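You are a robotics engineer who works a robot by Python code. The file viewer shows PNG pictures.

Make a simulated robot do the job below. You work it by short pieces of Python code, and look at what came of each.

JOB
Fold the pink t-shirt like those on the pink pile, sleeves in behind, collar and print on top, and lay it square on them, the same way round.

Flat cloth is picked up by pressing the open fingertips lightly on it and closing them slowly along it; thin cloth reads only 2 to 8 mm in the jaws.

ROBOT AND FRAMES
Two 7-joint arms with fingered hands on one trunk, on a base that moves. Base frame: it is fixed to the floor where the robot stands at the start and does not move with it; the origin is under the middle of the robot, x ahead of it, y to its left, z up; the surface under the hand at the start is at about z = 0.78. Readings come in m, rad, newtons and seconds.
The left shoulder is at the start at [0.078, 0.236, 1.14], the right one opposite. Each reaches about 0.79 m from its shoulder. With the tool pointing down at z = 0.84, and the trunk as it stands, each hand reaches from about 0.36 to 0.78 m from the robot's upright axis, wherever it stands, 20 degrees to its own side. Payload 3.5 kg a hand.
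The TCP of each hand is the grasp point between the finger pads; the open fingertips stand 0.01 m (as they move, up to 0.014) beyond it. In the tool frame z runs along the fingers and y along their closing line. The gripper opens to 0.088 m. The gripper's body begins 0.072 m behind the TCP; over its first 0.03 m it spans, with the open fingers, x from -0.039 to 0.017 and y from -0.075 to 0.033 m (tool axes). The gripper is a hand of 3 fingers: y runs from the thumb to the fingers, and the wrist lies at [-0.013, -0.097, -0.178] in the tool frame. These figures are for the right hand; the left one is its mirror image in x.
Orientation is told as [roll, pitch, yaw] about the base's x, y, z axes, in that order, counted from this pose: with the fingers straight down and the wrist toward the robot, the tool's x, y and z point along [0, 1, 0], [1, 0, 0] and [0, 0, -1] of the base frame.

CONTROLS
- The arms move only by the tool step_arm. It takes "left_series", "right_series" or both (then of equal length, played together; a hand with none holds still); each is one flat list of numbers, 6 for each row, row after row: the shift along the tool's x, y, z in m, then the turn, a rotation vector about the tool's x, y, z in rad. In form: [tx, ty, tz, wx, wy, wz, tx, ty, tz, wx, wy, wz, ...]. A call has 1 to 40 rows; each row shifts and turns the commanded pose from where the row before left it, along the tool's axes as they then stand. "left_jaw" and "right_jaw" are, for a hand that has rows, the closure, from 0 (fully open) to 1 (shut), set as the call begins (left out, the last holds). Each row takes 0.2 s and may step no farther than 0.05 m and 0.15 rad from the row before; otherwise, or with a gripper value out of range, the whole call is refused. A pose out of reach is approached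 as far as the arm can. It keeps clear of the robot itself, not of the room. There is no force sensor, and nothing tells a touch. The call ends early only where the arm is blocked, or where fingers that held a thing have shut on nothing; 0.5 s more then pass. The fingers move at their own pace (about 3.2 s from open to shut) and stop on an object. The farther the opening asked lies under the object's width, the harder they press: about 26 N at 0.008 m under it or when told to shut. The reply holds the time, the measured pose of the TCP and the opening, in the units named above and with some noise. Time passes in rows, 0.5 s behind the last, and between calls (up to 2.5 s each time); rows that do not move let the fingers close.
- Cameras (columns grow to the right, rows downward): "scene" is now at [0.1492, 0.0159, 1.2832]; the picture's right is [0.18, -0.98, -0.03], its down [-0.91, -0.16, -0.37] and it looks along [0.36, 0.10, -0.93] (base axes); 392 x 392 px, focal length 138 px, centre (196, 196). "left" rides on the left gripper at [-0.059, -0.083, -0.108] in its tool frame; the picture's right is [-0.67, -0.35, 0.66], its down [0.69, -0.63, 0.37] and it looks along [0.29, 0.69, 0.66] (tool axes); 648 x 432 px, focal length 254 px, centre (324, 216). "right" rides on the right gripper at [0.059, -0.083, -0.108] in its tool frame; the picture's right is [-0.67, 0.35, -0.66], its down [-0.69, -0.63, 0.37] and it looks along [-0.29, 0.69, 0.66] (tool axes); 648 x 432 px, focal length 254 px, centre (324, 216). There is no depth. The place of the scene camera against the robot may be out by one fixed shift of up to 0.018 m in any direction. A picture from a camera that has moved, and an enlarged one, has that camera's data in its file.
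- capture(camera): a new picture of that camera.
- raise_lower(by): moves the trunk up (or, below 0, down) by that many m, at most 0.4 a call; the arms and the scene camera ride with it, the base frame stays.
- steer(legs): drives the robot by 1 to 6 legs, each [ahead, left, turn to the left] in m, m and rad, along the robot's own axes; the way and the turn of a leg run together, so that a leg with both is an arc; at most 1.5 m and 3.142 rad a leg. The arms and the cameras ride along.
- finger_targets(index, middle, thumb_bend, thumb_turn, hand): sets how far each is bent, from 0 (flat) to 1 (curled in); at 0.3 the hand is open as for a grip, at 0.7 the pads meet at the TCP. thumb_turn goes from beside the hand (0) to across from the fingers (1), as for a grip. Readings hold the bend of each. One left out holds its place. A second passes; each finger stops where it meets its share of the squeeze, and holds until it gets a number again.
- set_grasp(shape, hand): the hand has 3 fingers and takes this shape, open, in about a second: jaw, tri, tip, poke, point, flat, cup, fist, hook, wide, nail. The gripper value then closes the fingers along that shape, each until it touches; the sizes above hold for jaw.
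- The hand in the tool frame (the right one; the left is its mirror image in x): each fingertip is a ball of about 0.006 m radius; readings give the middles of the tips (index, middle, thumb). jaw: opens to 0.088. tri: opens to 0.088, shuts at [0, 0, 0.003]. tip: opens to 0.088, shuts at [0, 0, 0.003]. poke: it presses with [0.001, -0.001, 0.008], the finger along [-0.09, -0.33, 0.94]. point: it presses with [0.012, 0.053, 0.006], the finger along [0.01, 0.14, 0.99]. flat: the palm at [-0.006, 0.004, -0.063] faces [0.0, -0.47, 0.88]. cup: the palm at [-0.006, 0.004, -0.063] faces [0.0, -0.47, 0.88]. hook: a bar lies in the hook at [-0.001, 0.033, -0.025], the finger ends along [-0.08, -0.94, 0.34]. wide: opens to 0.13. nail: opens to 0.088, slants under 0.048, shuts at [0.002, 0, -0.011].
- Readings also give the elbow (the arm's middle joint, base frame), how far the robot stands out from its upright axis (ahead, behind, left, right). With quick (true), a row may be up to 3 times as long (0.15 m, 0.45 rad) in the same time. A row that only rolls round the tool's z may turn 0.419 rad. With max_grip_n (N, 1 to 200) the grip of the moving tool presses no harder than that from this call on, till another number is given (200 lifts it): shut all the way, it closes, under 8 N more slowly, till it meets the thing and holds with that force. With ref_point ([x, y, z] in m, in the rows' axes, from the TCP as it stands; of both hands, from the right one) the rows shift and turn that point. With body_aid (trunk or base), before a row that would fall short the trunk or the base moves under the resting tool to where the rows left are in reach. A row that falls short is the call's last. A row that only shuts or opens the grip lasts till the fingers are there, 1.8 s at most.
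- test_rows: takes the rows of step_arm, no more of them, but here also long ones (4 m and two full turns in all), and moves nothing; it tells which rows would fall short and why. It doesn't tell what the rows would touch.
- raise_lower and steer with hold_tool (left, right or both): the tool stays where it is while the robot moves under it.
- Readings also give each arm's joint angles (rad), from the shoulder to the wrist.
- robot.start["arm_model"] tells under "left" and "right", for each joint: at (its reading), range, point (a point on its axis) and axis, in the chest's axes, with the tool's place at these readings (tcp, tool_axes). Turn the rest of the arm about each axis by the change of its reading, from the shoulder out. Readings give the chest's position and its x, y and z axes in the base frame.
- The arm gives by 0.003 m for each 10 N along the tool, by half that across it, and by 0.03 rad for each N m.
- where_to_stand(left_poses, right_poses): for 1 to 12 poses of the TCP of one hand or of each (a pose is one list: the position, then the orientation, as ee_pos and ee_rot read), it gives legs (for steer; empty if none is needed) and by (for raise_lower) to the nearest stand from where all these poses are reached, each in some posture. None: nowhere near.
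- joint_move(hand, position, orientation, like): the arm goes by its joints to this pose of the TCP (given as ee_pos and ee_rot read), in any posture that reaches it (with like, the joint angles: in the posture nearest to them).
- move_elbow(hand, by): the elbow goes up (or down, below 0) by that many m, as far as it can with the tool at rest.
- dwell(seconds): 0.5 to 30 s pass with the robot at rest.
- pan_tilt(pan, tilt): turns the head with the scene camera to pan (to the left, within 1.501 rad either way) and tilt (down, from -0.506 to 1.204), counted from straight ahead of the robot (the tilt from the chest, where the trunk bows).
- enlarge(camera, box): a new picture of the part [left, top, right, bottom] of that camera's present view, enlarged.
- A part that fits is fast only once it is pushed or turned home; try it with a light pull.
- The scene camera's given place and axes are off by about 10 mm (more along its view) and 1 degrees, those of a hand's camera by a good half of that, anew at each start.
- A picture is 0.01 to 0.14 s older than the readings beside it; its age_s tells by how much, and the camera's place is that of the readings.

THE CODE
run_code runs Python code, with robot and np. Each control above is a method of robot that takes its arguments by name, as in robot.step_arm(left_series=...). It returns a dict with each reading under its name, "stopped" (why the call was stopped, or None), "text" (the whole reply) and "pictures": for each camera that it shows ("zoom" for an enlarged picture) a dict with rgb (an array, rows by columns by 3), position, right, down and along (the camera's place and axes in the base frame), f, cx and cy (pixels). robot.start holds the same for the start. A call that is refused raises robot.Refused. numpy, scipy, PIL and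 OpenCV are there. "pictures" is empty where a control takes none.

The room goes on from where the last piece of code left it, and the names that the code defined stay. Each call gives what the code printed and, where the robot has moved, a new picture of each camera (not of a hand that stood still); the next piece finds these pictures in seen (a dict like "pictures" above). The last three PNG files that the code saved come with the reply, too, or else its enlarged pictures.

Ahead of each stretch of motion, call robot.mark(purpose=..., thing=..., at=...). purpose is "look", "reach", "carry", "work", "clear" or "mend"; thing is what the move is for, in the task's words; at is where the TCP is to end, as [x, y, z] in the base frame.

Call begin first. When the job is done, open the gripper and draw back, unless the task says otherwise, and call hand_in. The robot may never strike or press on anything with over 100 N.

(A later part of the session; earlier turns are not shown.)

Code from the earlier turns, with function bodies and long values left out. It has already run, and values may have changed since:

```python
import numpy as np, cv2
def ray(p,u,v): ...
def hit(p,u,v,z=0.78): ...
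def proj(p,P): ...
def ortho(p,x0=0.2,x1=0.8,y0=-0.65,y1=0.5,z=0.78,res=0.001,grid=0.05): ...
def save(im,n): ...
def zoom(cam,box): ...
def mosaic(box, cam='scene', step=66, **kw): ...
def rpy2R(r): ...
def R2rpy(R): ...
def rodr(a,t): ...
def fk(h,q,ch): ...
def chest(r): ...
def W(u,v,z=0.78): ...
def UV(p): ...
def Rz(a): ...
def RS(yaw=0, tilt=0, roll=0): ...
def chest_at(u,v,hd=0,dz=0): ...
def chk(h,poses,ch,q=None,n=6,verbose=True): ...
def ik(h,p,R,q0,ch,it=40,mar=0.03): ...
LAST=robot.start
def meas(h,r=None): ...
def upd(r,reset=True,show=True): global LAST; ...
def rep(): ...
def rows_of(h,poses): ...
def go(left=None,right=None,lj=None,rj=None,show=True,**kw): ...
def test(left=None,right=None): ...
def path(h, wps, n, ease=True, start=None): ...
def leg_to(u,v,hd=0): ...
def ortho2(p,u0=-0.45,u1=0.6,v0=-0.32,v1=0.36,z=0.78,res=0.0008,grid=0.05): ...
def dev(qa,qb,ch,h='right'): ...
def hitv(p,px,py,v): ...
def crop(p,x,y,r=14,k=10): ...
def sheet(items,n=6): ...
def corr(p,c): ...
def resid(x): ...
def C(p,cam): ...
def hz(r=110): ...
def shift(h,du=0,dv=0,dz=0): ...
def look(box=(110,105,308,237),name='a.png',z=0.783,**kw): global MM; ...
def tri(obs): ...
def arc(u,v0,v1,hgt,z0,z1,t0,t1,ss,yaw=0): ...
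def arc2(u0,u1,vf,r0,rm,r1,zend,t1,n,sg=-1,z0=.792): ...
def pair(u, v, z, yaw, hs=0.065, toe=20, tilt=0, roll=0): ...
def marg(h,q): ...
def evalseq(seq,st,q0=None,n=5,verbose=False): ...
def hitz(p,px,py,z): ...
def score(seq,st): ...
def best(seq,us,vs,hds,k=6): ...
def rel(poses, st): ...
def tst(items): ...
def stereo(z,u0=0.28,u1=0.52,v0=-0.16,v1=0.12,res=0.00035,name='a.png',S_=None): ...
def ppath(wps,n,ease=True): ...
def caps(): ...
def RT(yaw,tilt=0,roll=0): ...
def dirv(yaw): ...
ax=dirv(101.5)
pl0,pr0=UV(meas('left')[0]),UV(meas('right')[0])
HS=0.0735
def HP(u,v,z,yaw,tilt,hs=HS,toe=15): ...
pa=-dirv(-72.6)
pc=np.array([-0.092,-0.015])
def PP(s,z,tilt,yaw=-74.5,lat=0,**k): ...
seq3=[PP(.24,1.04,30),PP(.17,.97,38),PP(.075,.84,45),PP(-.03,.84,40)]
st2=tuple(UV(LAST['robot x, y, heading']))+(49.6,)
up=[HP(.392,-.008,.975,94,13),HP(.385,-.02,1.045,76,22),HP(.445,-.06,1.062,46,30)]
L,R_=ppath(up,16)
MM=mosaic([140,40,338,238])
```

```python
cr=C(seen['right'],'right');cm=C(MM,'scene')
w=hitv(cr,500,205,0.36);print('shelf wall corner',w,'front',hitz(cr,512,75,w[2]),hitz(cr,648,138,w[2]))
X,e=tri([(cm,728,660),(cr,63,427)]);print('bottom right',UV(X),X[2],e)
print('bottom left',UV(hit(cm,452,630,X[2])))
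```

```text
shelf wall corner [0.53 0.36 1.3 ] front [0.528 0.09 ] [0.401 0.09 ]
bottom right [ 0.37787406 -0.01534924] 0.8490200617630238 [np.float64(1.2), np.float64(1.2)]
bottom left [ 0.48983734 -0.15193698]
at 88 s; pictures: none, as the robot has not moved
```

```python
print(LAST['left_elbow'],LAST['right_elbow'])
lg=leg_to(0.19,-0.477,-47);print(lg)
upd(robot.steer(legs=[lg]))
print(UV(LAST['left_elbow']),LAST['left_elbow'][2])
MM=mosaic([110,20,308,218]);save(MM['rgb'],'m.png')
save(ortho2(C(MM,'scene'),u0=-0.45,u1=-0.03,v0=-0.15,v1=0.22,z=0.812,res=0.0004),'b.png')
```

```text
[0.071, 0.448, 1.182] [0.473, -0.204, 1.083]
[0.020443887486728266, 0.14567245033570517, -1.6853676323673734]
left uv [-0.2331 -0.0886] z 1.0622 m-c [0. 0. 0.] rpy [  8.8 -29.  -67.8] gap 0.0 q [ 1.71  0.77 -1.3   1.94  0.97 -1.55  1.81] 
    tips [[-0.0061, 0.0055, 0.0034], [0.0117, 0.0016, 0.0029], [-0.0035, -0.0065, 0.0029]] [0.66, 0.71, 0.7, 1.0]
right uv [-0.3263 -0.2033] z 1.0623 m-c [0. 0. 0.] rpy [ -8.6 -29.  -33.1] gap 0.0 q [ 1.14  1.02 -0.7   2.18  0.98 -1.67  1.48] 
    tips [[0.005, 0.0004, 0.0037], [-0.0093, -0.0012, 0.0028], [-0.0023, -0.0078, 0.0024]] [0.71, 0.72, 0.69, 1.0]
t 92.6 robot [ 0.194 -0.472] -47.0 chest [0.027, 0.073, 1.1353]
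[0.14733001 0.01170766] 1.182
at 93 s; pictures: scene, right, left, m.png, b.png
```

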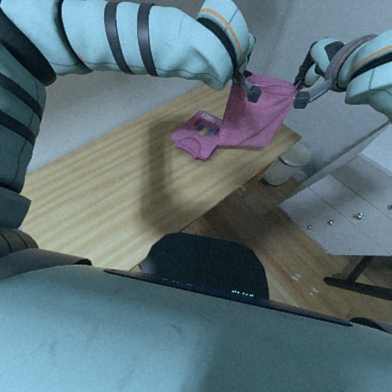

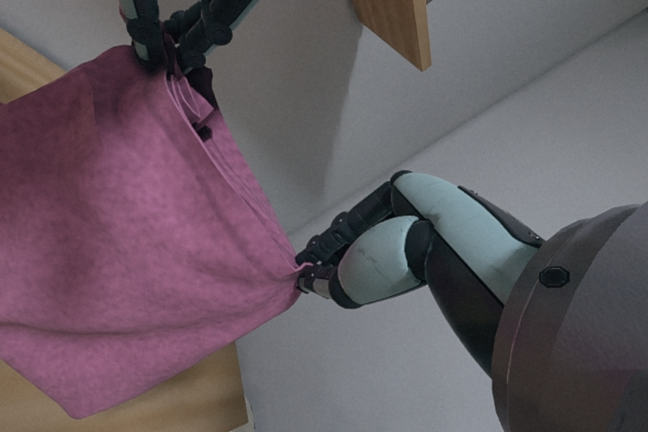

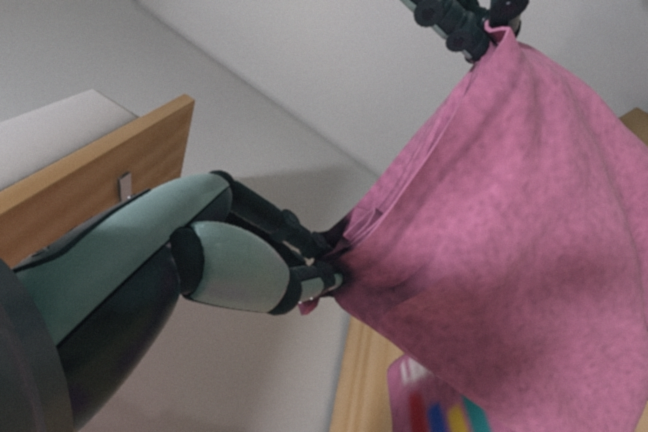

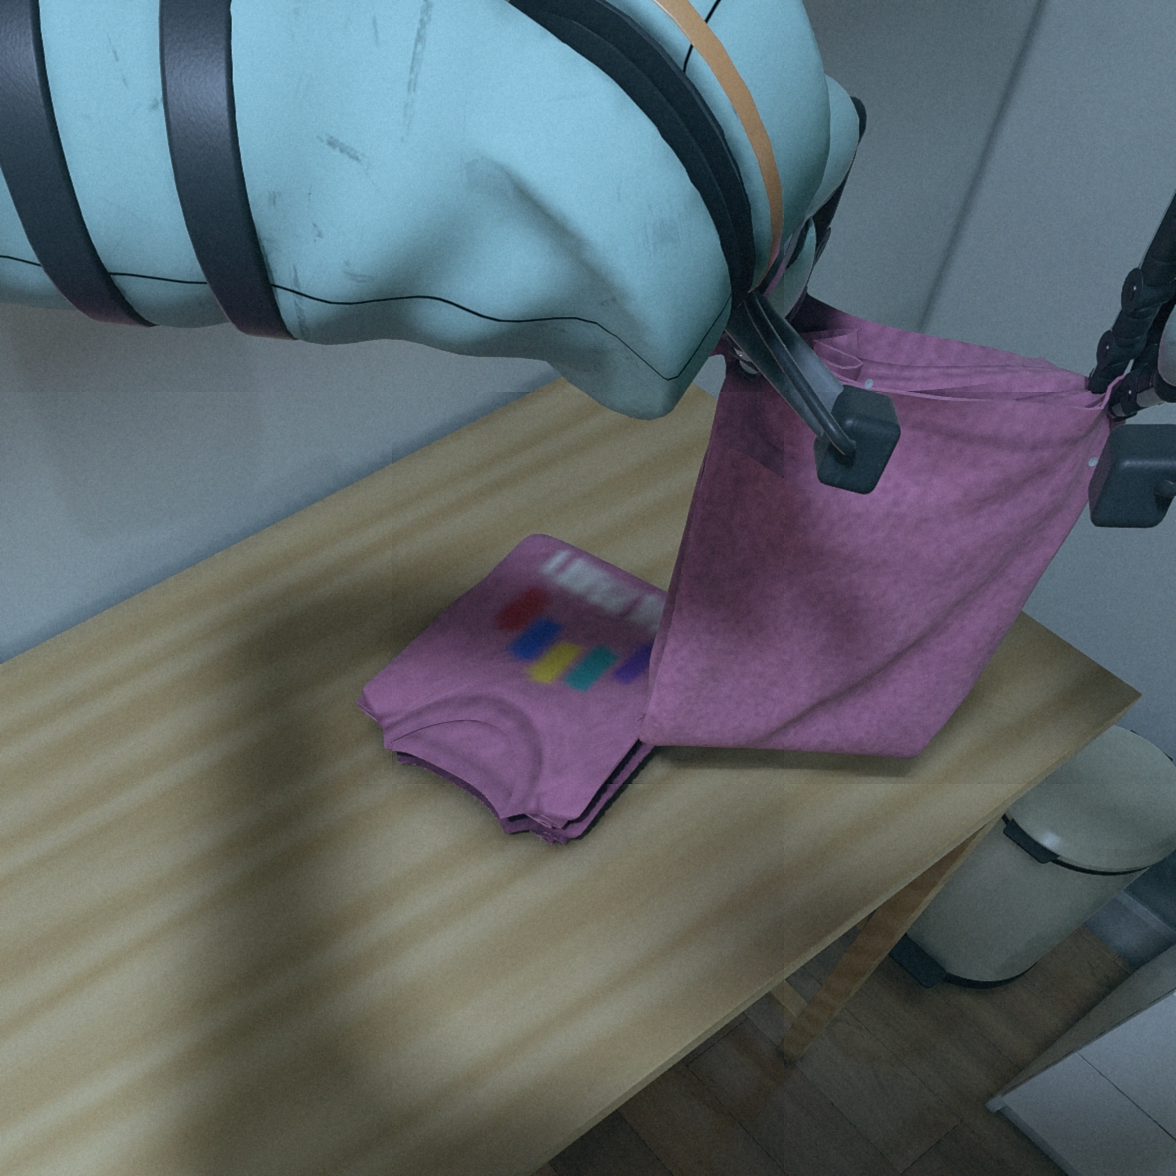

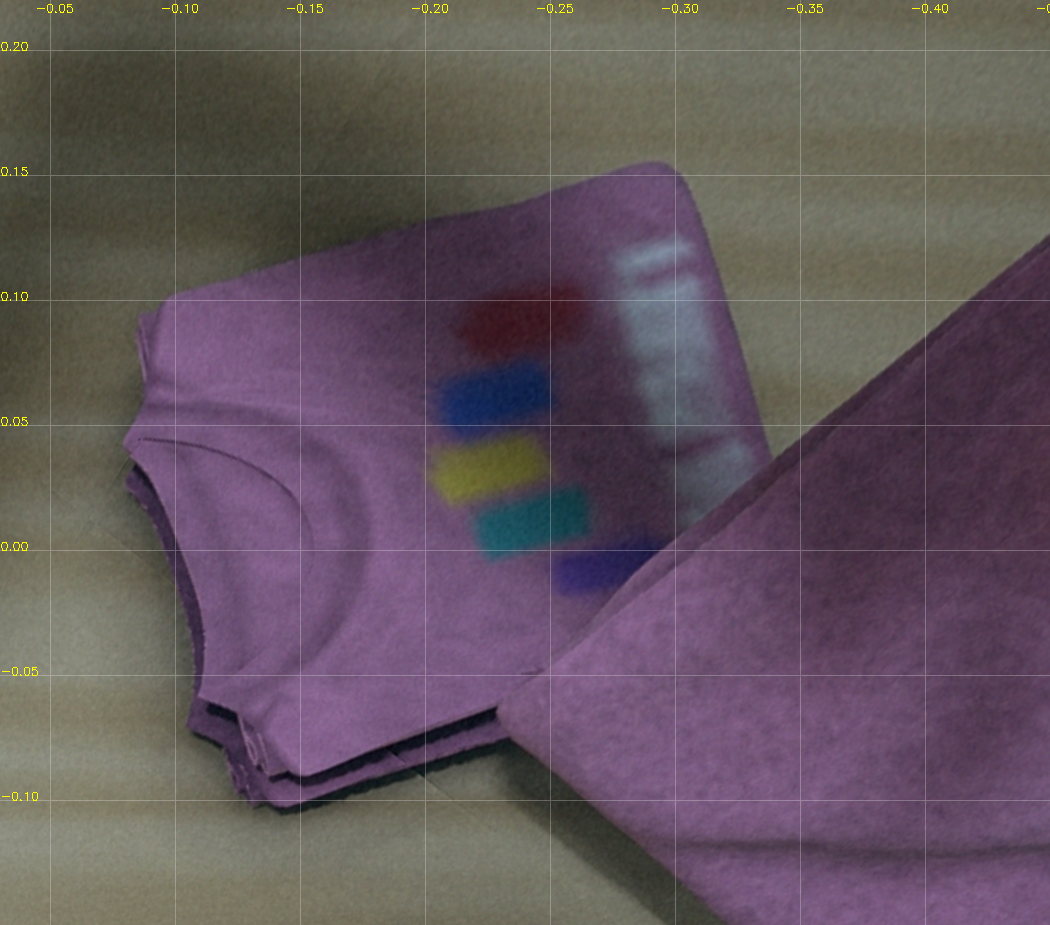

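```python
pc=np.array([-0.092,-0.012])
L,R_=ppath([PP(.25,1.048,32)],13)
L2,R2=ppath([PP(.25,1.025,32),PP(.18,.98,38),PP(.075,.84,45),PP(-.03,.84,40)],8)
test(L+L2[-5:],R_+R2[-5:])
robot.mark(purpose='carry',thing='folded pink t-shirt onto the pink pile',at=list(PP(.075,.84,45)[1][0]))
go(L,R_)
print(UV(LAST['left_elbow']),LAST['left_elbow'][2])
```

```text
every row is in reach
left fingertips at the last pose, as now bent (base frame): [[0.47, -0.262, 0.839], [0.488, -0.261, 0.84], [0.475, -0.252, 0.832]]
right fingertips at the last pose, as now bent (base frame): [[0.336, -0.263, 0.837], [0.321, -0.266, 0.839], [0.326, -0.258, 0.834]]
left uv [-0.3119  0.1335] z 1.0477 m-c [-0.3 -0.9 -0.3] rpy [  9.2 -30.9 -92.1] gap 0.0 q [ 1.6   0.65 -1.16  0.76  2.1  -0.55 -0.52] 
    tips [[-0.0059, 0.0063, 0.0048], [0.011, 0.0012, 0.0017], [-0.0057, -0.0065, 0.0033]] [0.66, 0.71, 0.7, 0.99]
right uv [-0.3502 -0.0081] z 1.0483 m-c [-0.1  0.   0.3] rpy [ -9.2 -30.8 -56.8] gap 0.0 q [ 1.54  0.32 -0.94  1.14  0.65 -1.75  1.69] 
    tips [[0.005, 0.0004, 0.0037], [-0.0093, -0.0012, 0.0028], [-0.0023, -0.0078, 0.0024]] [0.71, 0.72, 0.69, 1.0]
t 96.7 robot [ 0.194 -0.472] -47.0 chest [0.0286, 0.073, 1.1364]
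[0.12742208 0.0008599 ] 1.144
at 97 s; pictures: scene, right, left
```

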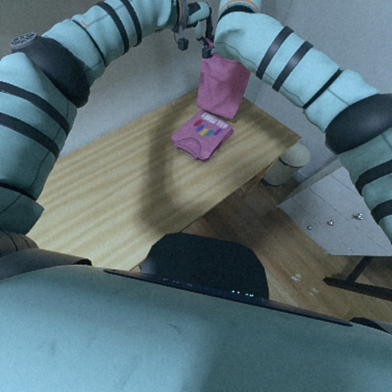

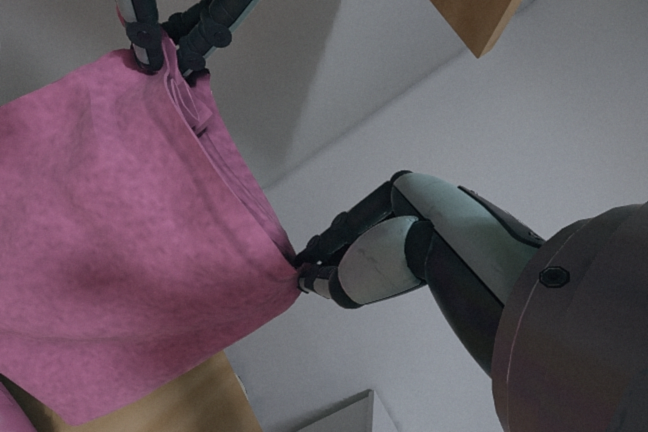

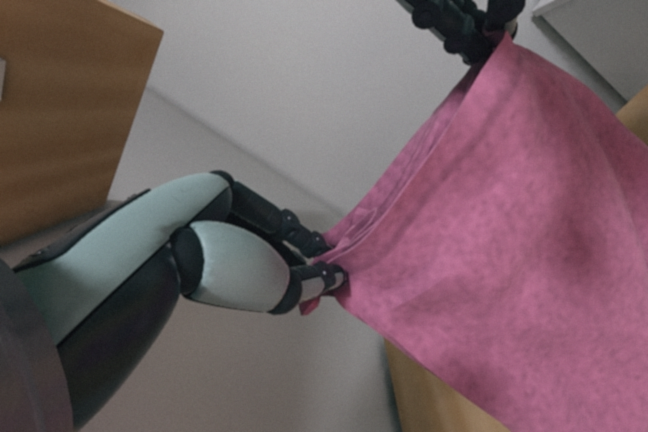

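```python
MM=mosaic([150,40,282,172]);save(cv2.resize(MM['rgb'],None,fx=1.5,fy=1.5,interpolation=cv2.INTER_CUBIC),'m.png');cm=C(MM,'scene')
S8=caps();save(cv2.resize(S8['right']['rgb'],None,fx=1.5,fy=1.5),'a.png')
save(ortho2(cm,u0=-0.45,u1=-0.03,v0=-0.15,v1=0.22,z=0.834,res=0.0005),'b.png')
```

```text
at 97 s; pictures: m.png, a.png, b.png
```

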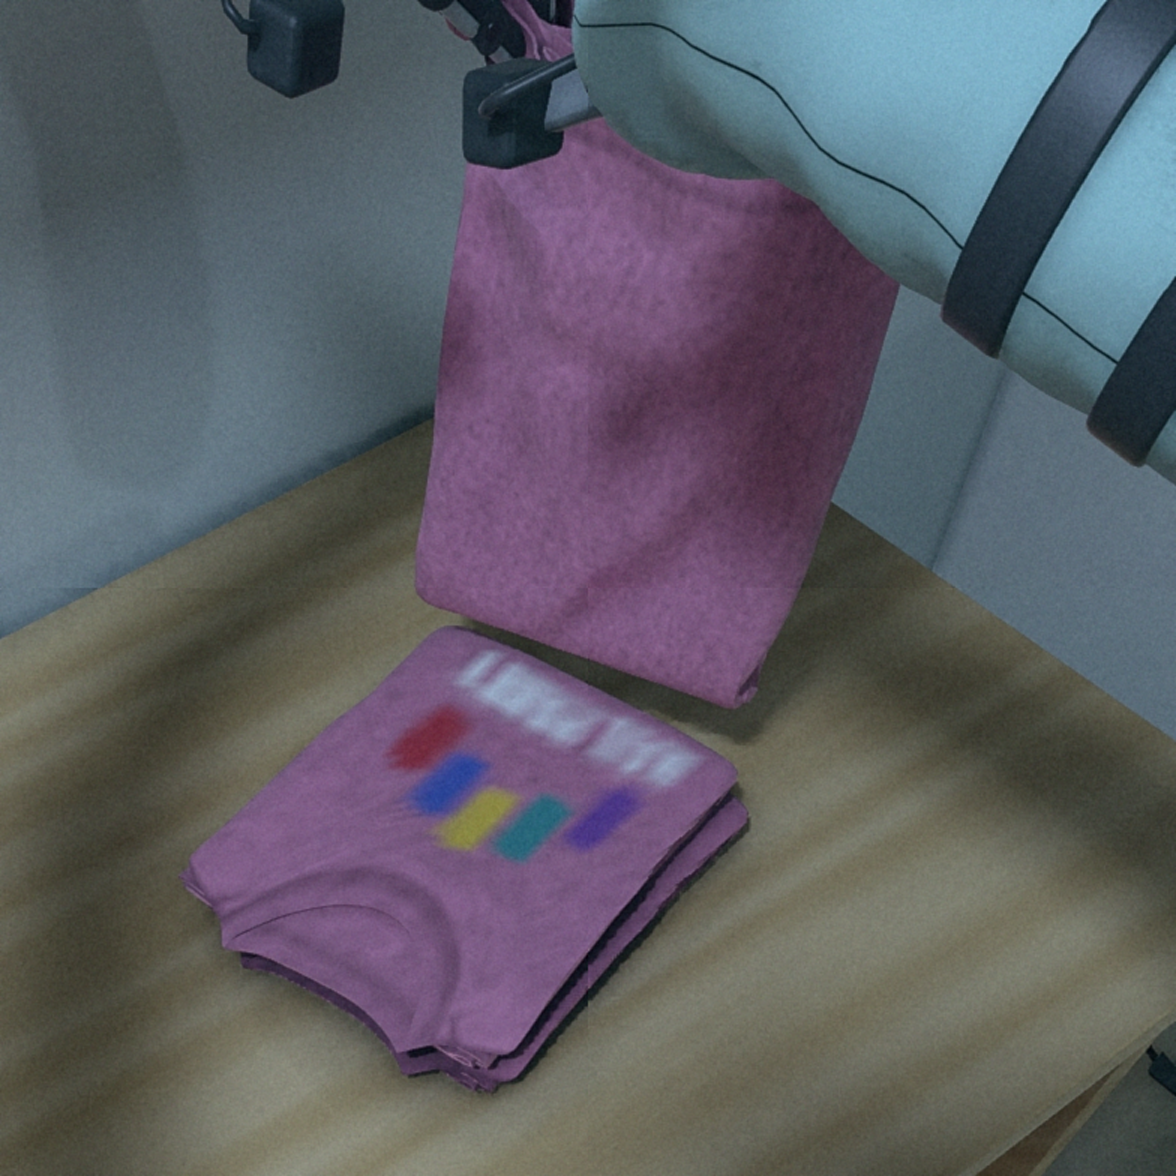

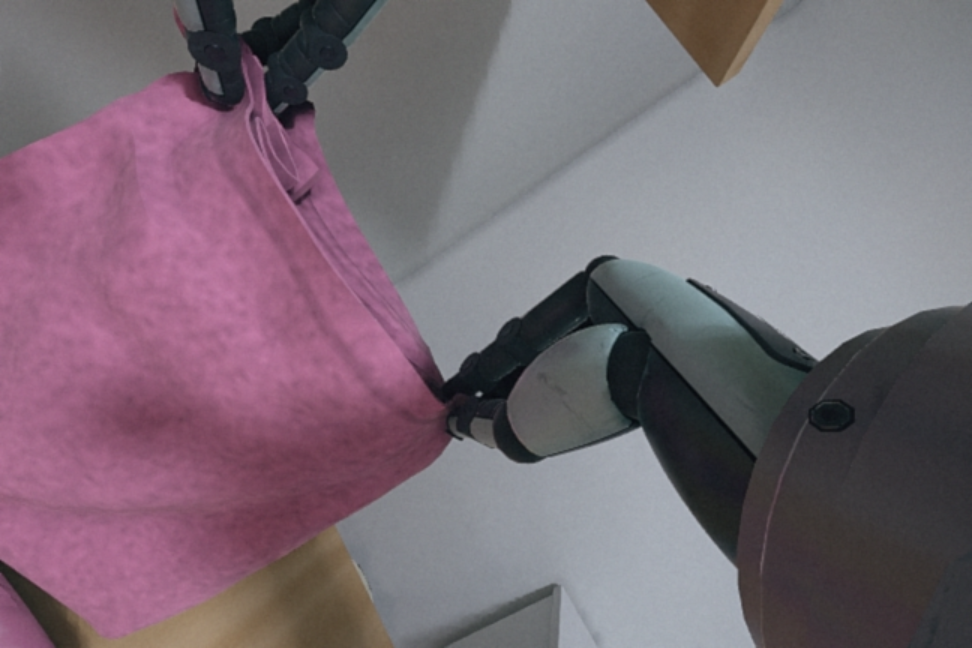

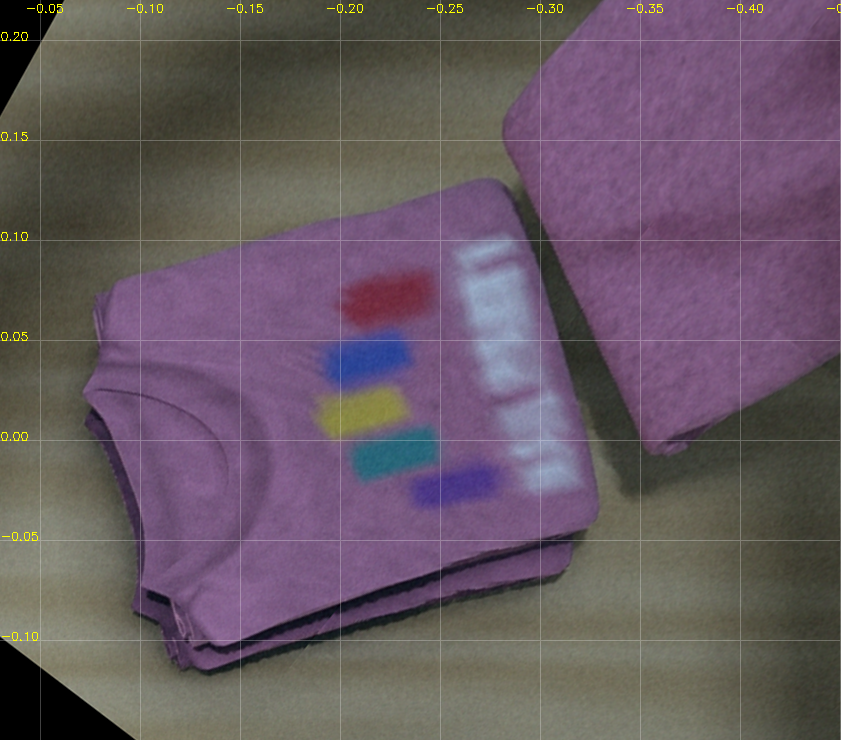

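```python
X,e=tri([(cm,492,472),(C(S8['right'],'right'),72,425)]);print(UV(X),X[2],e)
L,R_=ppath([PP(.238,1.028,33,-77,-.008),PP(.205,1.005,35,-77,-.008),PP(.135,.965,39,-76,-.006),PP(.092,.915,42,-75,-.004)],13)
test(L,R_)
go(L,R_)
MM=mosaic([130,60,262,192]);save(cv2.resize(MM['rgb'],None,fx=1.5,fy=1.5,interpolation=cv2.INTER_CUBIC),'m.png');cm=C(MM,'scene')
```

```text
[-0.34160042 -0.0170731 ] 0.8464233328816275 [np.float64(3.5), np.float64(4.8)]
every row is in reach
left fingertips at the last pose, as now bent (base frame): [[0.476, -0.385, 0.914], [0.494, -0.382, 0.916], [0.48, -0.374, 0.907]]
right fingertips at the last pose, as now bent (base frame): [[0.342, -0.384, 0.912], [0.327, -0.387, 0.914], [0.332, -0.38, 0.909]]
left uv [-0.1633  0.0827] z 0.9149 m-c [-0.3 -1.3 -0.1] rpy [ 13.  -40.2 -94.9] gap 0.0 q [ 1.48  1.13 -1.77  1.64  1.86  0.46 -0.62] 
    tips [[-0.0058, 0.0068, 0.0051], [0.011, 0.0012, 0.0017], [-0.0057, -0.0065, 0.0033]] [0.66, 0.71, 0.71, 0.99]
right uv [-0.2012 -0.0587] z 0.9148 m-c [ 0.3 -1.3 -0.2] rpy [-13.2 -40.1 -55.3] gap 0.0 q [ 1.15  0.11 -1.12  1.46  0.36 -2.24  2.12] 
    tips [[0.005, 0.0004, 0.0037], [-0.0093, -0.0012, 0.0028], [-0.0023, -0.0078, 0.0024]] [0.71, 0.72, 0.69, 1.0]
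t 101.1 robot [ 0.194 -0.472] -47.0 chest [0.0291, 0.0739, 1.1356]
at 102 s; pictures: scene, right, left, m.png
```

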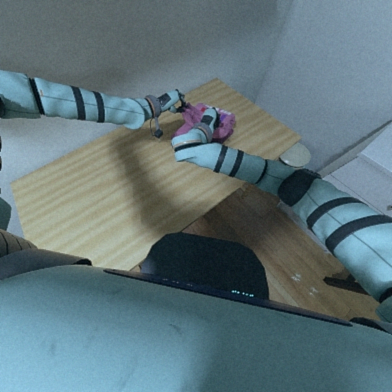

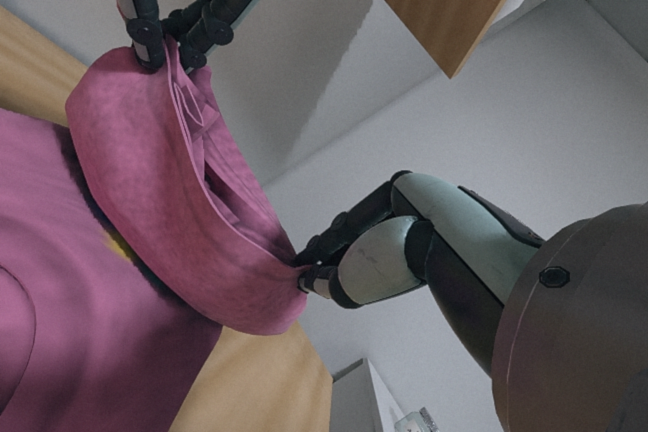

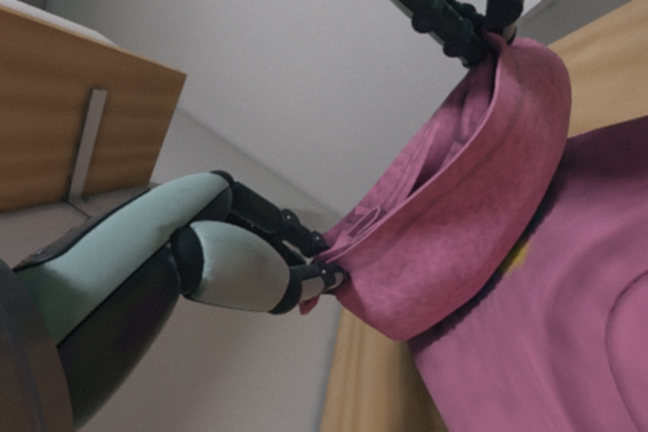

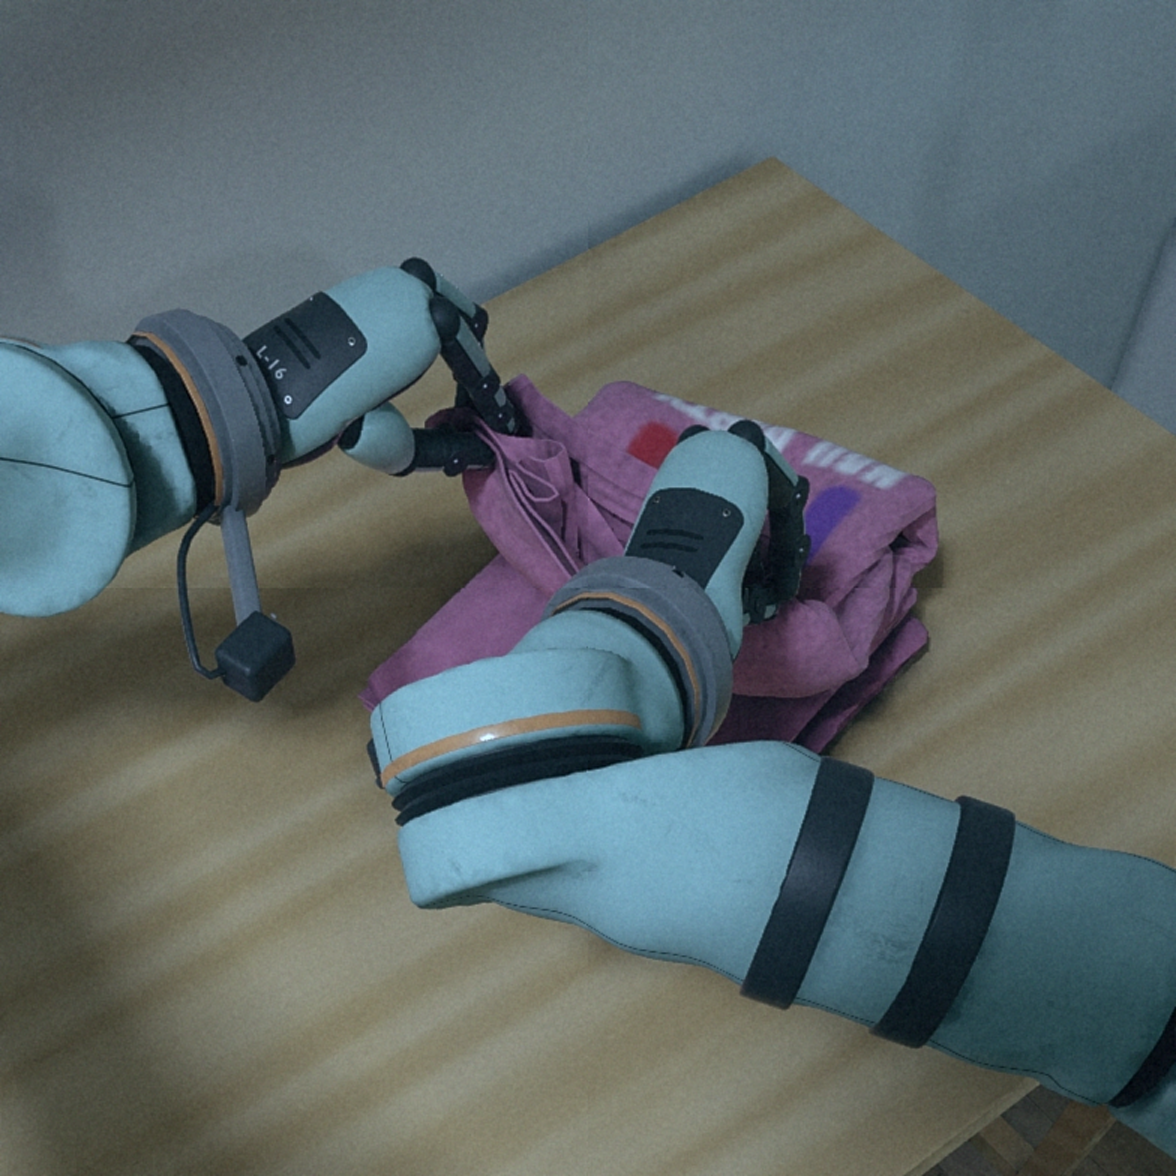

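```python
def outline(im,u1=-0.03,v1=0.22,res=0.0004):
    P=np.array([(-.079,.042),(-.097,.100),(-.293,.153),(-.305,.145),(-.348,-.022),(-.34,-.031),(-.15,-.091),(-.109,-.060)])
    cv2.polylines(im,[np.int32(np.c_[(u1-P[:,0])/res,(v1-P[:,1])/res])],True,(0,255,0),1);return im
save(outline(ortho2(cm,u0=-0.45,u1=-0.03,v0=-0.15,v1=0.22,z=0.832,res=0.0004)),'b.png')
L,R_=ppath([PP(.06,.87,44,-75,-.002),PP(.048,.842,45,-75,-.002)],6)
L2,R2=ppath([PP(.048,.842,45,-75),PP(-.04,.84,40),PP(-.10,.9,35)],8)
test(L+L2[-4:],R_+R2[-4:])
```

```text
right hand would fall short: row 10 (row 10: the arm would meet the robot's body; short by 0.015 m and 0.017 rad; no clear posture reaches the last pose from here; it does with the base 0.0 m ahead and 0.1 to the left; it does with the tool turned by [0.227, -0.105, 0.07] rad about the base axes; with body_aid the robot looks for a place from which the rows are in reach)
left fingertips at the last pose, as now bent (base frame): [[0.465, -0.193, 0.899], [0.483, -0.19, 0.9], [0.469, -0.181, 0.893]]
right fingertips at the last pose, as now bent (base frame): [[0.33, -0.193, 0.896], [0.316, -0.196, 0.898], [0.32, -0.188, 0.894]]
at 104 s; pictures: scene, b.png
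```

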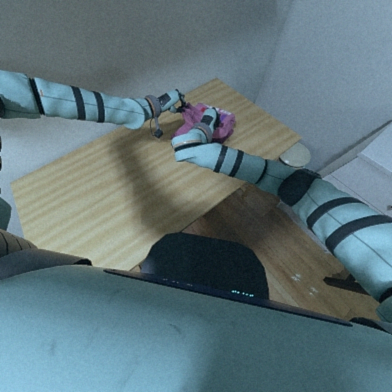

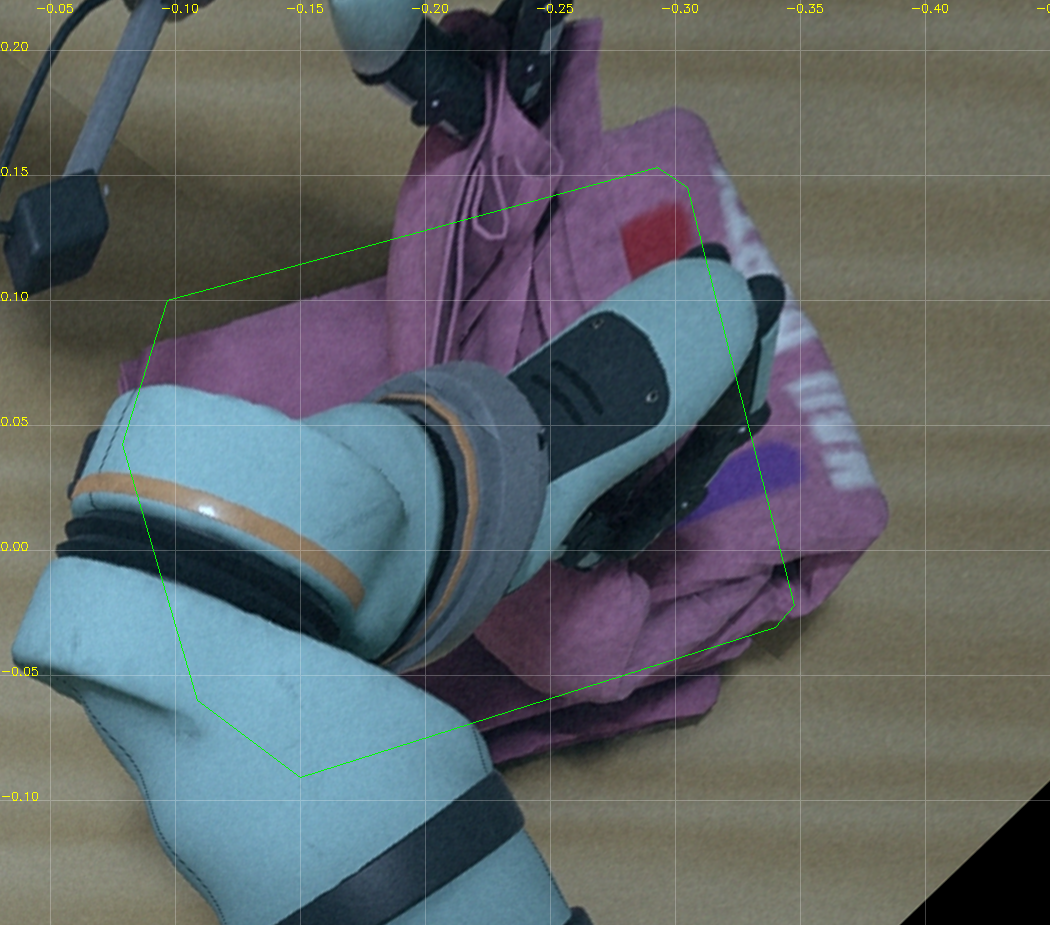

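```python
L,R_=ppath([PP(.062,.885,44,-75.5,-.003),PP(.042,.852,45,-75.5,-.003)],6)
go(L,R_)
MM=mosaic([130,60,262,192]);save(cv2.resize(MM['rgb'],None,fx=1.5,fy=1.5,interpolation=cv2.INTER_CUBIC),'m.png');cm=C(MM,'scene')
save(outline(ortho2(cm,u0=-0.45,u1=-0.03,v0=-0.15,v1=0.22,z=0.835,res=0.0004)),'b.png')
```

```text
left uv [-0.1157  0.0684] z 0.8518 m-c [-0.7 -0.9 -0.2] rpy [ 14.5 -43.1 -96.1] gap 0.0 q [ 1.28  1.15 -1.75  1.67  1.62  0.67 -0.65] 
    tips [[-0.0058, 0.0068, 0.0051], [0.011, 0.0012, 0.0017], [-0.0051, -0.0058, 0.0034]] [0.66, 0.71, 0.71, 0.99]
right uv [-0.152  -0.0736] z 0.8522 m-c [-0.3 -0.6  0.2] rpy [-14.8 -42.9 -54.5] gap 0.0 q [ 1.04  0.   -1.25  1.36  0.25 -2.3   2.27] 
    tips [[0.005, 0.0004, 0.0037], [-0.0093, -0.0012, 0.0028], [-0.0023, -0.0078, 0.0024]] [0.71, 0.72, 0.69, 1.0]
t 108.5 robot [ 0.194 -0.472] -47.0 chest [0.0292, 0.0742, 1.1351]
at 109 s; pictures: scene, right, left, m.png, b.png
```

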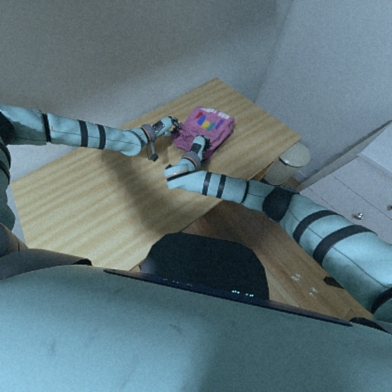

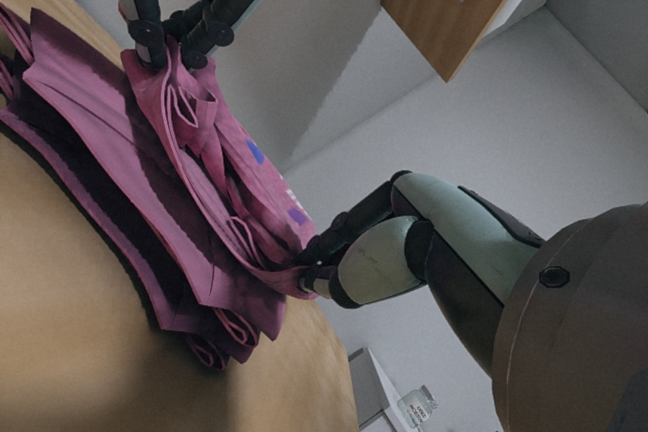

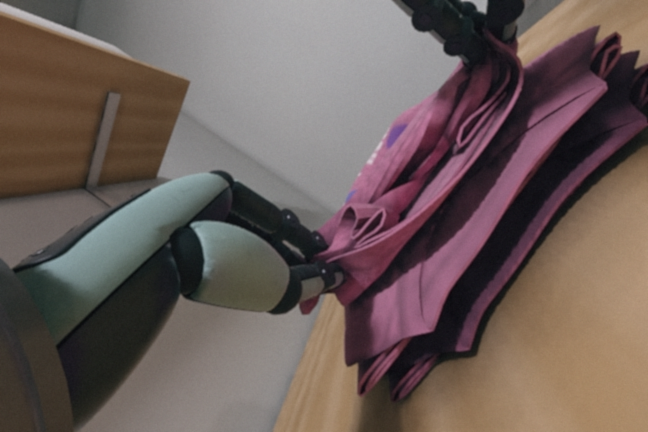

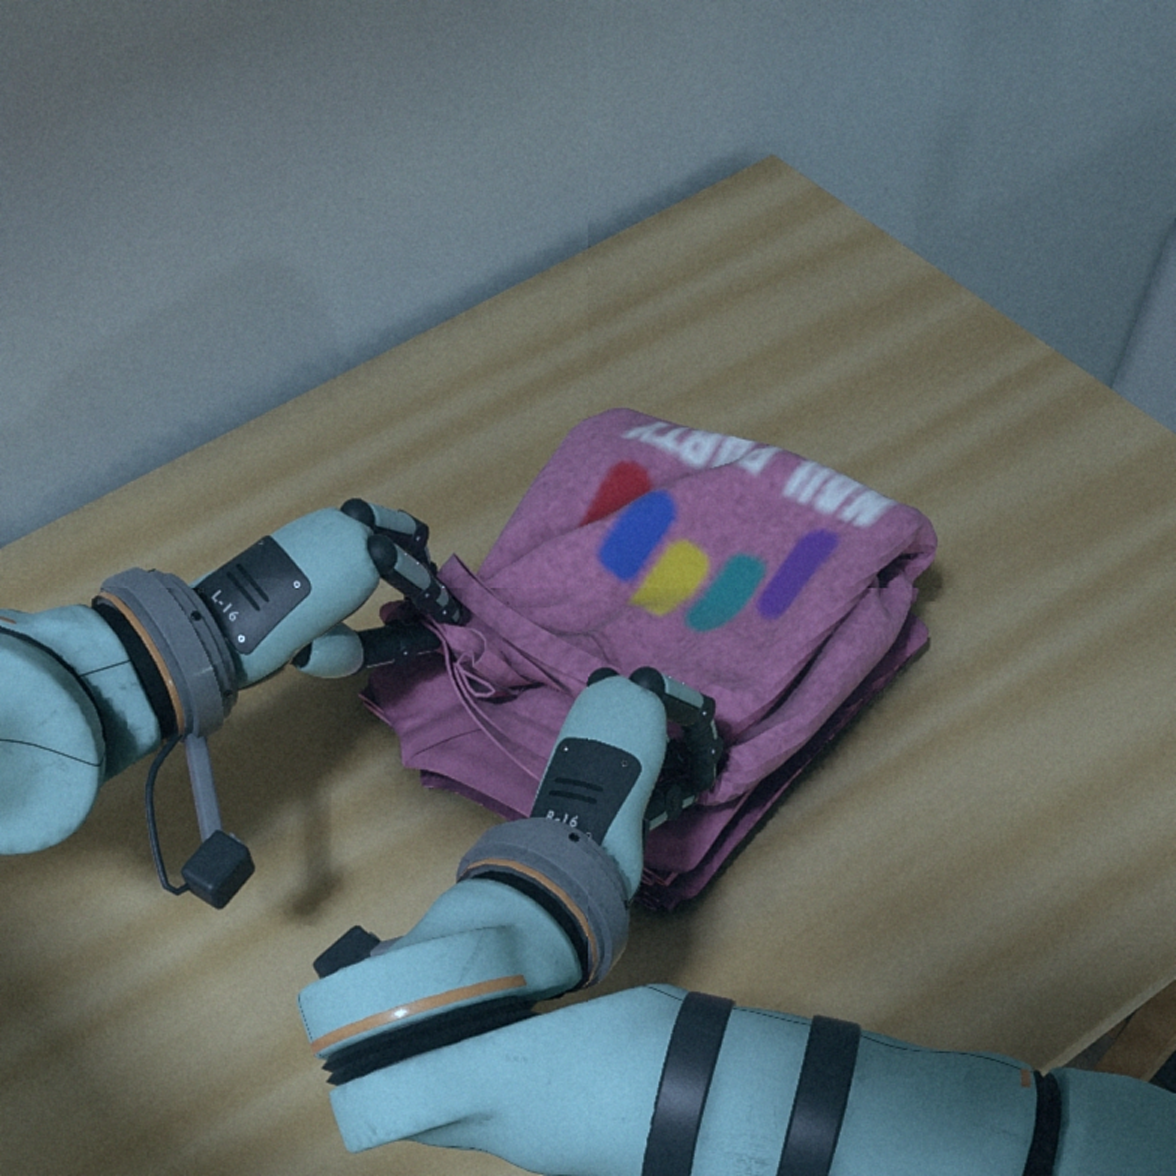

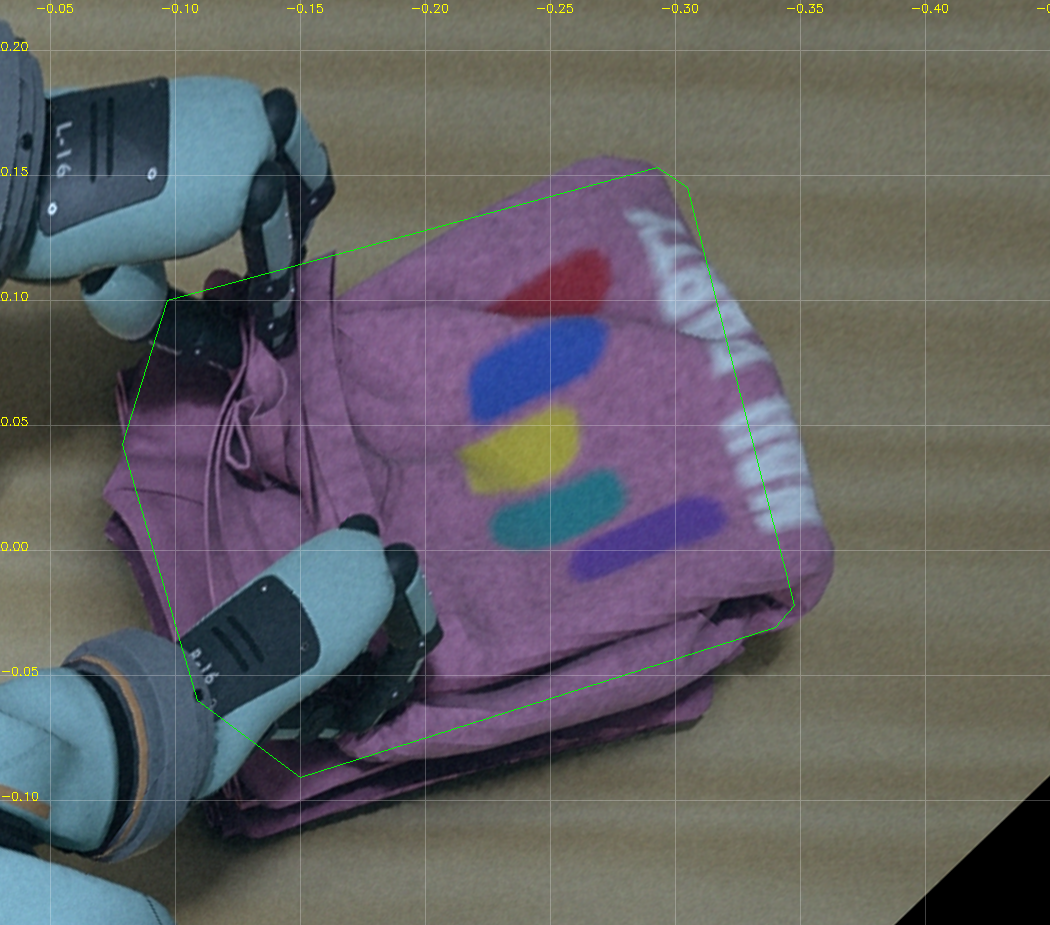

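```python
rep()
zl=zoom('left',[280,10,560,290]);zr=zoom('right',[90,20,370,300])
save(np.hstack([cv2.resize(z['rgb'],(800,800),interpolation=cv2.INTER_CUBIC) for z in (zl,zr)]),'a.png')
z=zoom('scene',[172,100,238,166]);save(cv2.resize(z['rgb'],(1100,1100),interpolation=cv2.INTER_CUBIC),'b.png')
```

```text
left uv [-0.1157  0.0684] z 0.8518 m-c [-0.7 -0.9 -0.2] rpy [ 14.5 -43.1 -96.1] gap 0.0 q [ 1.28  1.15 -1.75  1.67  1.62  0.67 -0.65] 
    tips [[-0.0058, 0.0068, 0.0051], [0.011, 0.0012, 0.0017], [-0.0051, -0.0058, 0.0034]] [0.66, 0.71, 0.71, 0.99]
right uv [-0.152  -0.0736] z 0.8522 m-c [-0.3 -0.6  0.2] rpy [-14.8 -42.9 -54.5] gap 0.0 q [ 1.04  0.   -1.25  1.36  0.25 -2.3   2.27] 
    tips [[0.005, 0.0004, 0.0037], [-0.0093, -0.0012, 0.0028], [-0.0023, -0.0078, 0.0024]] [0.71, 0.72, 0.69, 1.0]
t 108.5 robot [ 0.194 -0.472] -47.0 chest [0.0292, 0.0742, 1.1351]
at 113 s; pictures: a.png, b.png
```

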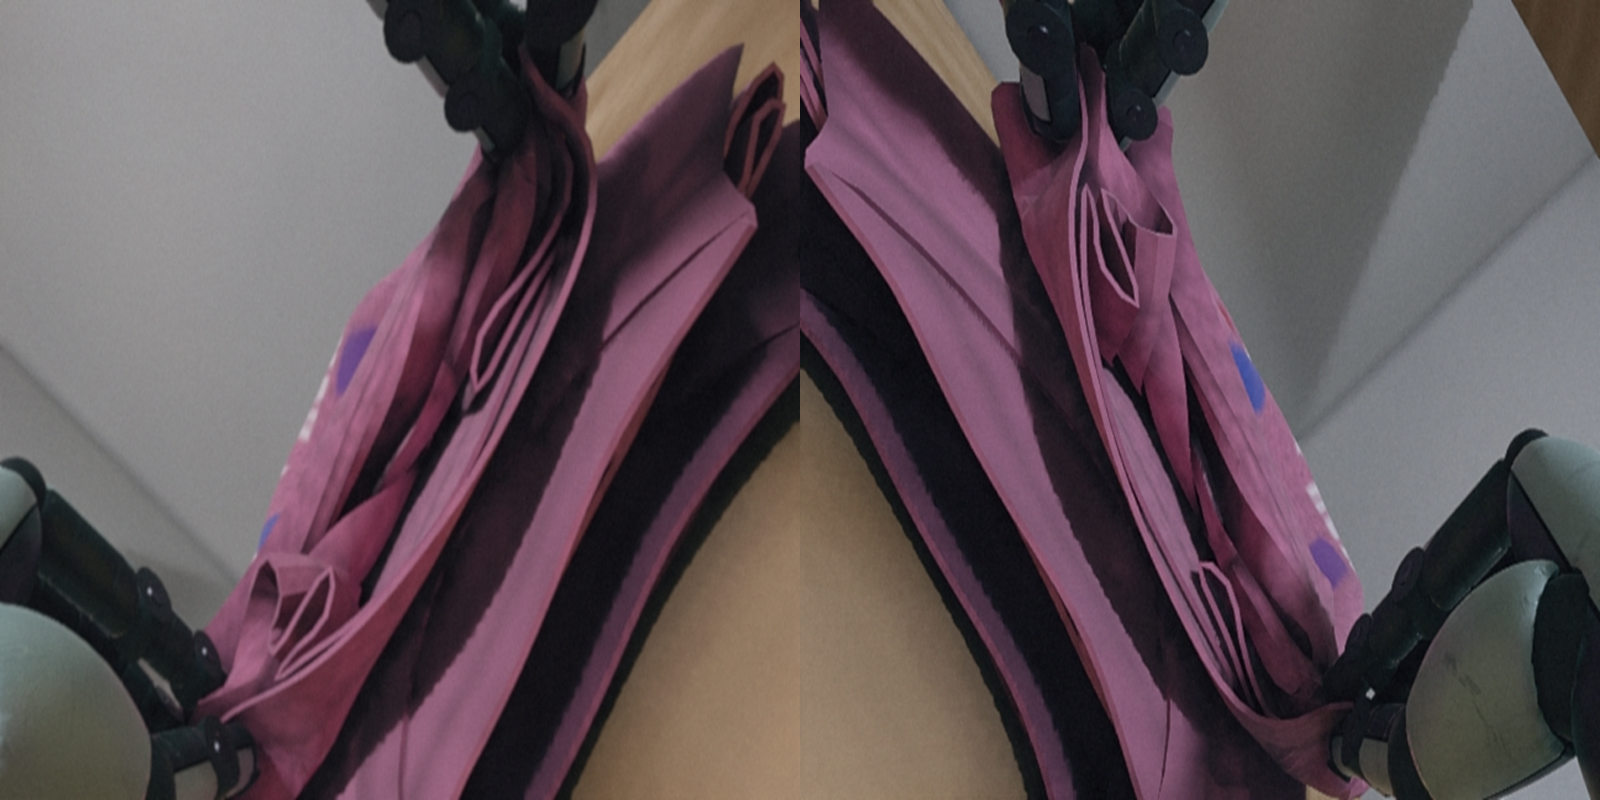

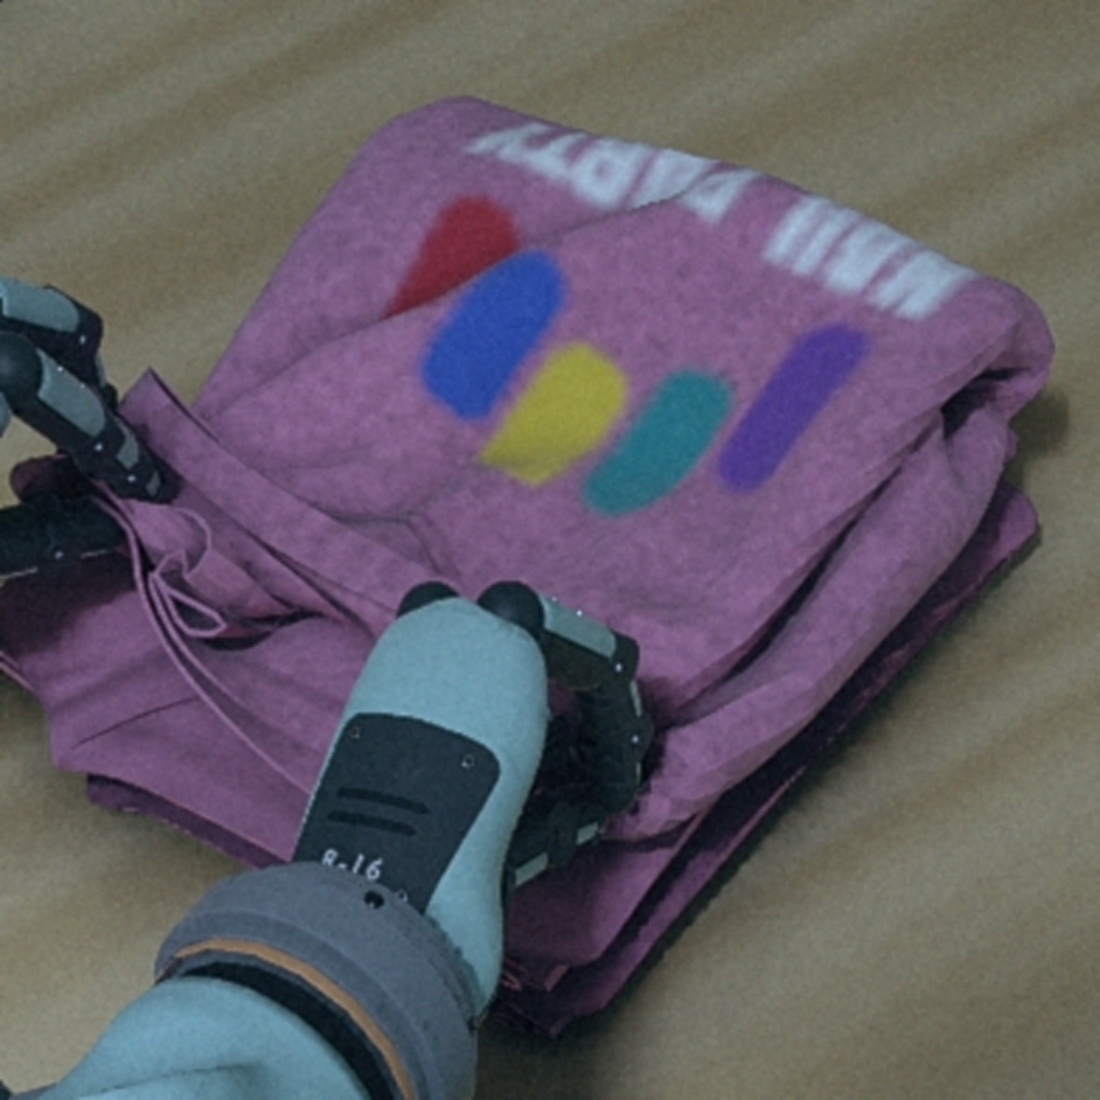

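```python
S9=caps();cl,cr=C(S9['left'],'left'),C(S9['right'],'right')
for n,o in (('purple',[(cm,531,381),(cl,397,134),(cr,298,215)]),('blue',[(cm,425,357),(cr,255,151)])):
    X,e=tri(o);print(n,UV(X).round(3),X[2].round(3),e)
def SL(uv): d=np.asarray(uv)-pc;return np.array([-d@pa,d@dirv(17.4)]).round(3)
for n,px in dict(foldR=(935,545),foldRtop=(915,510),foldL=(620,408),foldLside=(575,425),foldM=(770,452),colTipL=(452,556)).items():
    print(n,[(z,SL(UV(hit(cm,px[0]/1.5,px[1]/1.5,z)))) for z in (0.83,0.84,0.85)])
print('pile',[SL(p) for p in [(-.079,.042),(-.097,.100),(-.293,.153),(-.305,.145),(-.348,-.022),(-.34,-.031),(-.15,-.091),(-.109,-.060)]])
for n,a,b in (('pileTipR',(606,88),(199,304)),('pileTipL',(434,333),(24,77)),('pileShR',(600,27),(275,340)),('pileShL',(346,365),(33,9))):
    X,e=tri([(cl,*a),(cr,*b)]);print(n,SL(UV(X)),X[2].round(3),e)
print('hands',SL(UV(meas('left')[0])),SL(UV(meas('right')[0])))
```

```text
purple [-0.267 -0.018] 0.859 [np.float64(4.3), np.float64(3.0), np.float64(0.6)]
blue [-0.225  0.049] 0.859 [np.float64(0.0), np.float64(0.0)]
foldR [(0.83, array([ 0.252, -0.086])), (0.84, array([ 0.241, -0.091])), (0.85, array([ 0.229, -0.095]))]
foldRtop [(0.83, array([ 0.268, -0.066])), (0.84, array([ 0.256, -0.071])), (0.85, array([ 0.244, -0.075]))]
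foldL [(0.83, array([0.246, 0.102])), (0.84, array([0.234, 0.094])), (0.85, array([0.223, 0.085]))]
foldLside [(0.83, array([0.222, 0.114])), (0.84, array([0.211, 0.106])), (0.85, array([0.2  , 0.097]))]
foldM [(0.83, array([0.262, 0.018])), (0.84, array([0.25 , 0.011])), (0.85, array([0.238, 0.004]))]
colTipL [(0.83, array([0.11 , 0.108])), (0.84, array([0.102, 0.1  ])), (0.85, array([0.093, 0.091]))]
pile [array([0.004, 0.055]), array([0.038, 0.105]), array([0.241, 0.097]), array([0.25 , 0.086]), array([ 0.241, -0.086]), array([ 0.231, -0.092]), array([ 0.032, -0.093]), array([ 0.002, -0.051])]
pileTipR [-0.002 -0.052] 0.807 [np.float64(2.1), np.float64(1.5)]
pileTipL [-0.     0.055] 0.807 [np.float64(1.2), np.float64(1.3)]
pileShR [ 0.025 -0.097] 0.812 [np.float64(2.1), np.float64(1.6)]
pileShL [0.028 0.098] 0.815 [np.float64(2.1), np.float64(2.5)]
hands [0.047 0.07 ] [ 0.039 -0.077]
at 115 s; pictures: none, as the robot has not moved
```

```python
L,R_=ppath([PP(.040,.840,43,-75.5,-.002)],3)
L2,R2=path('left',[PP(.016,.840,20,-75.5,-.001)[0]],5,False,start=L[-1]),path('right',[PP(.016,.840,20,-75.5,-.001)[1]],5,False,start=R_[-1])
test(L+L2+[PP(-.03,.838,10)[0],PP(-.04,.9,5)[0]],R_+R2+[PP(-.03,.838,10)[1],PP(-.04,.9,5)[1]])
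```

```text
every row is in reach
left fingertips at the last pose, as now bent (base frame): [[0.469, -0.252, 0.895], [0.487, -0.249, 0.898], [0.473, -0.239, 0.896]]
right fingertips at the last pose, as now bent (base frame): [[0.335, -0.251, 0.896], [0.32, -0.254, 0.897], [0.325, -0.246, 0.897]]
at 118 s; pictures: scene
```

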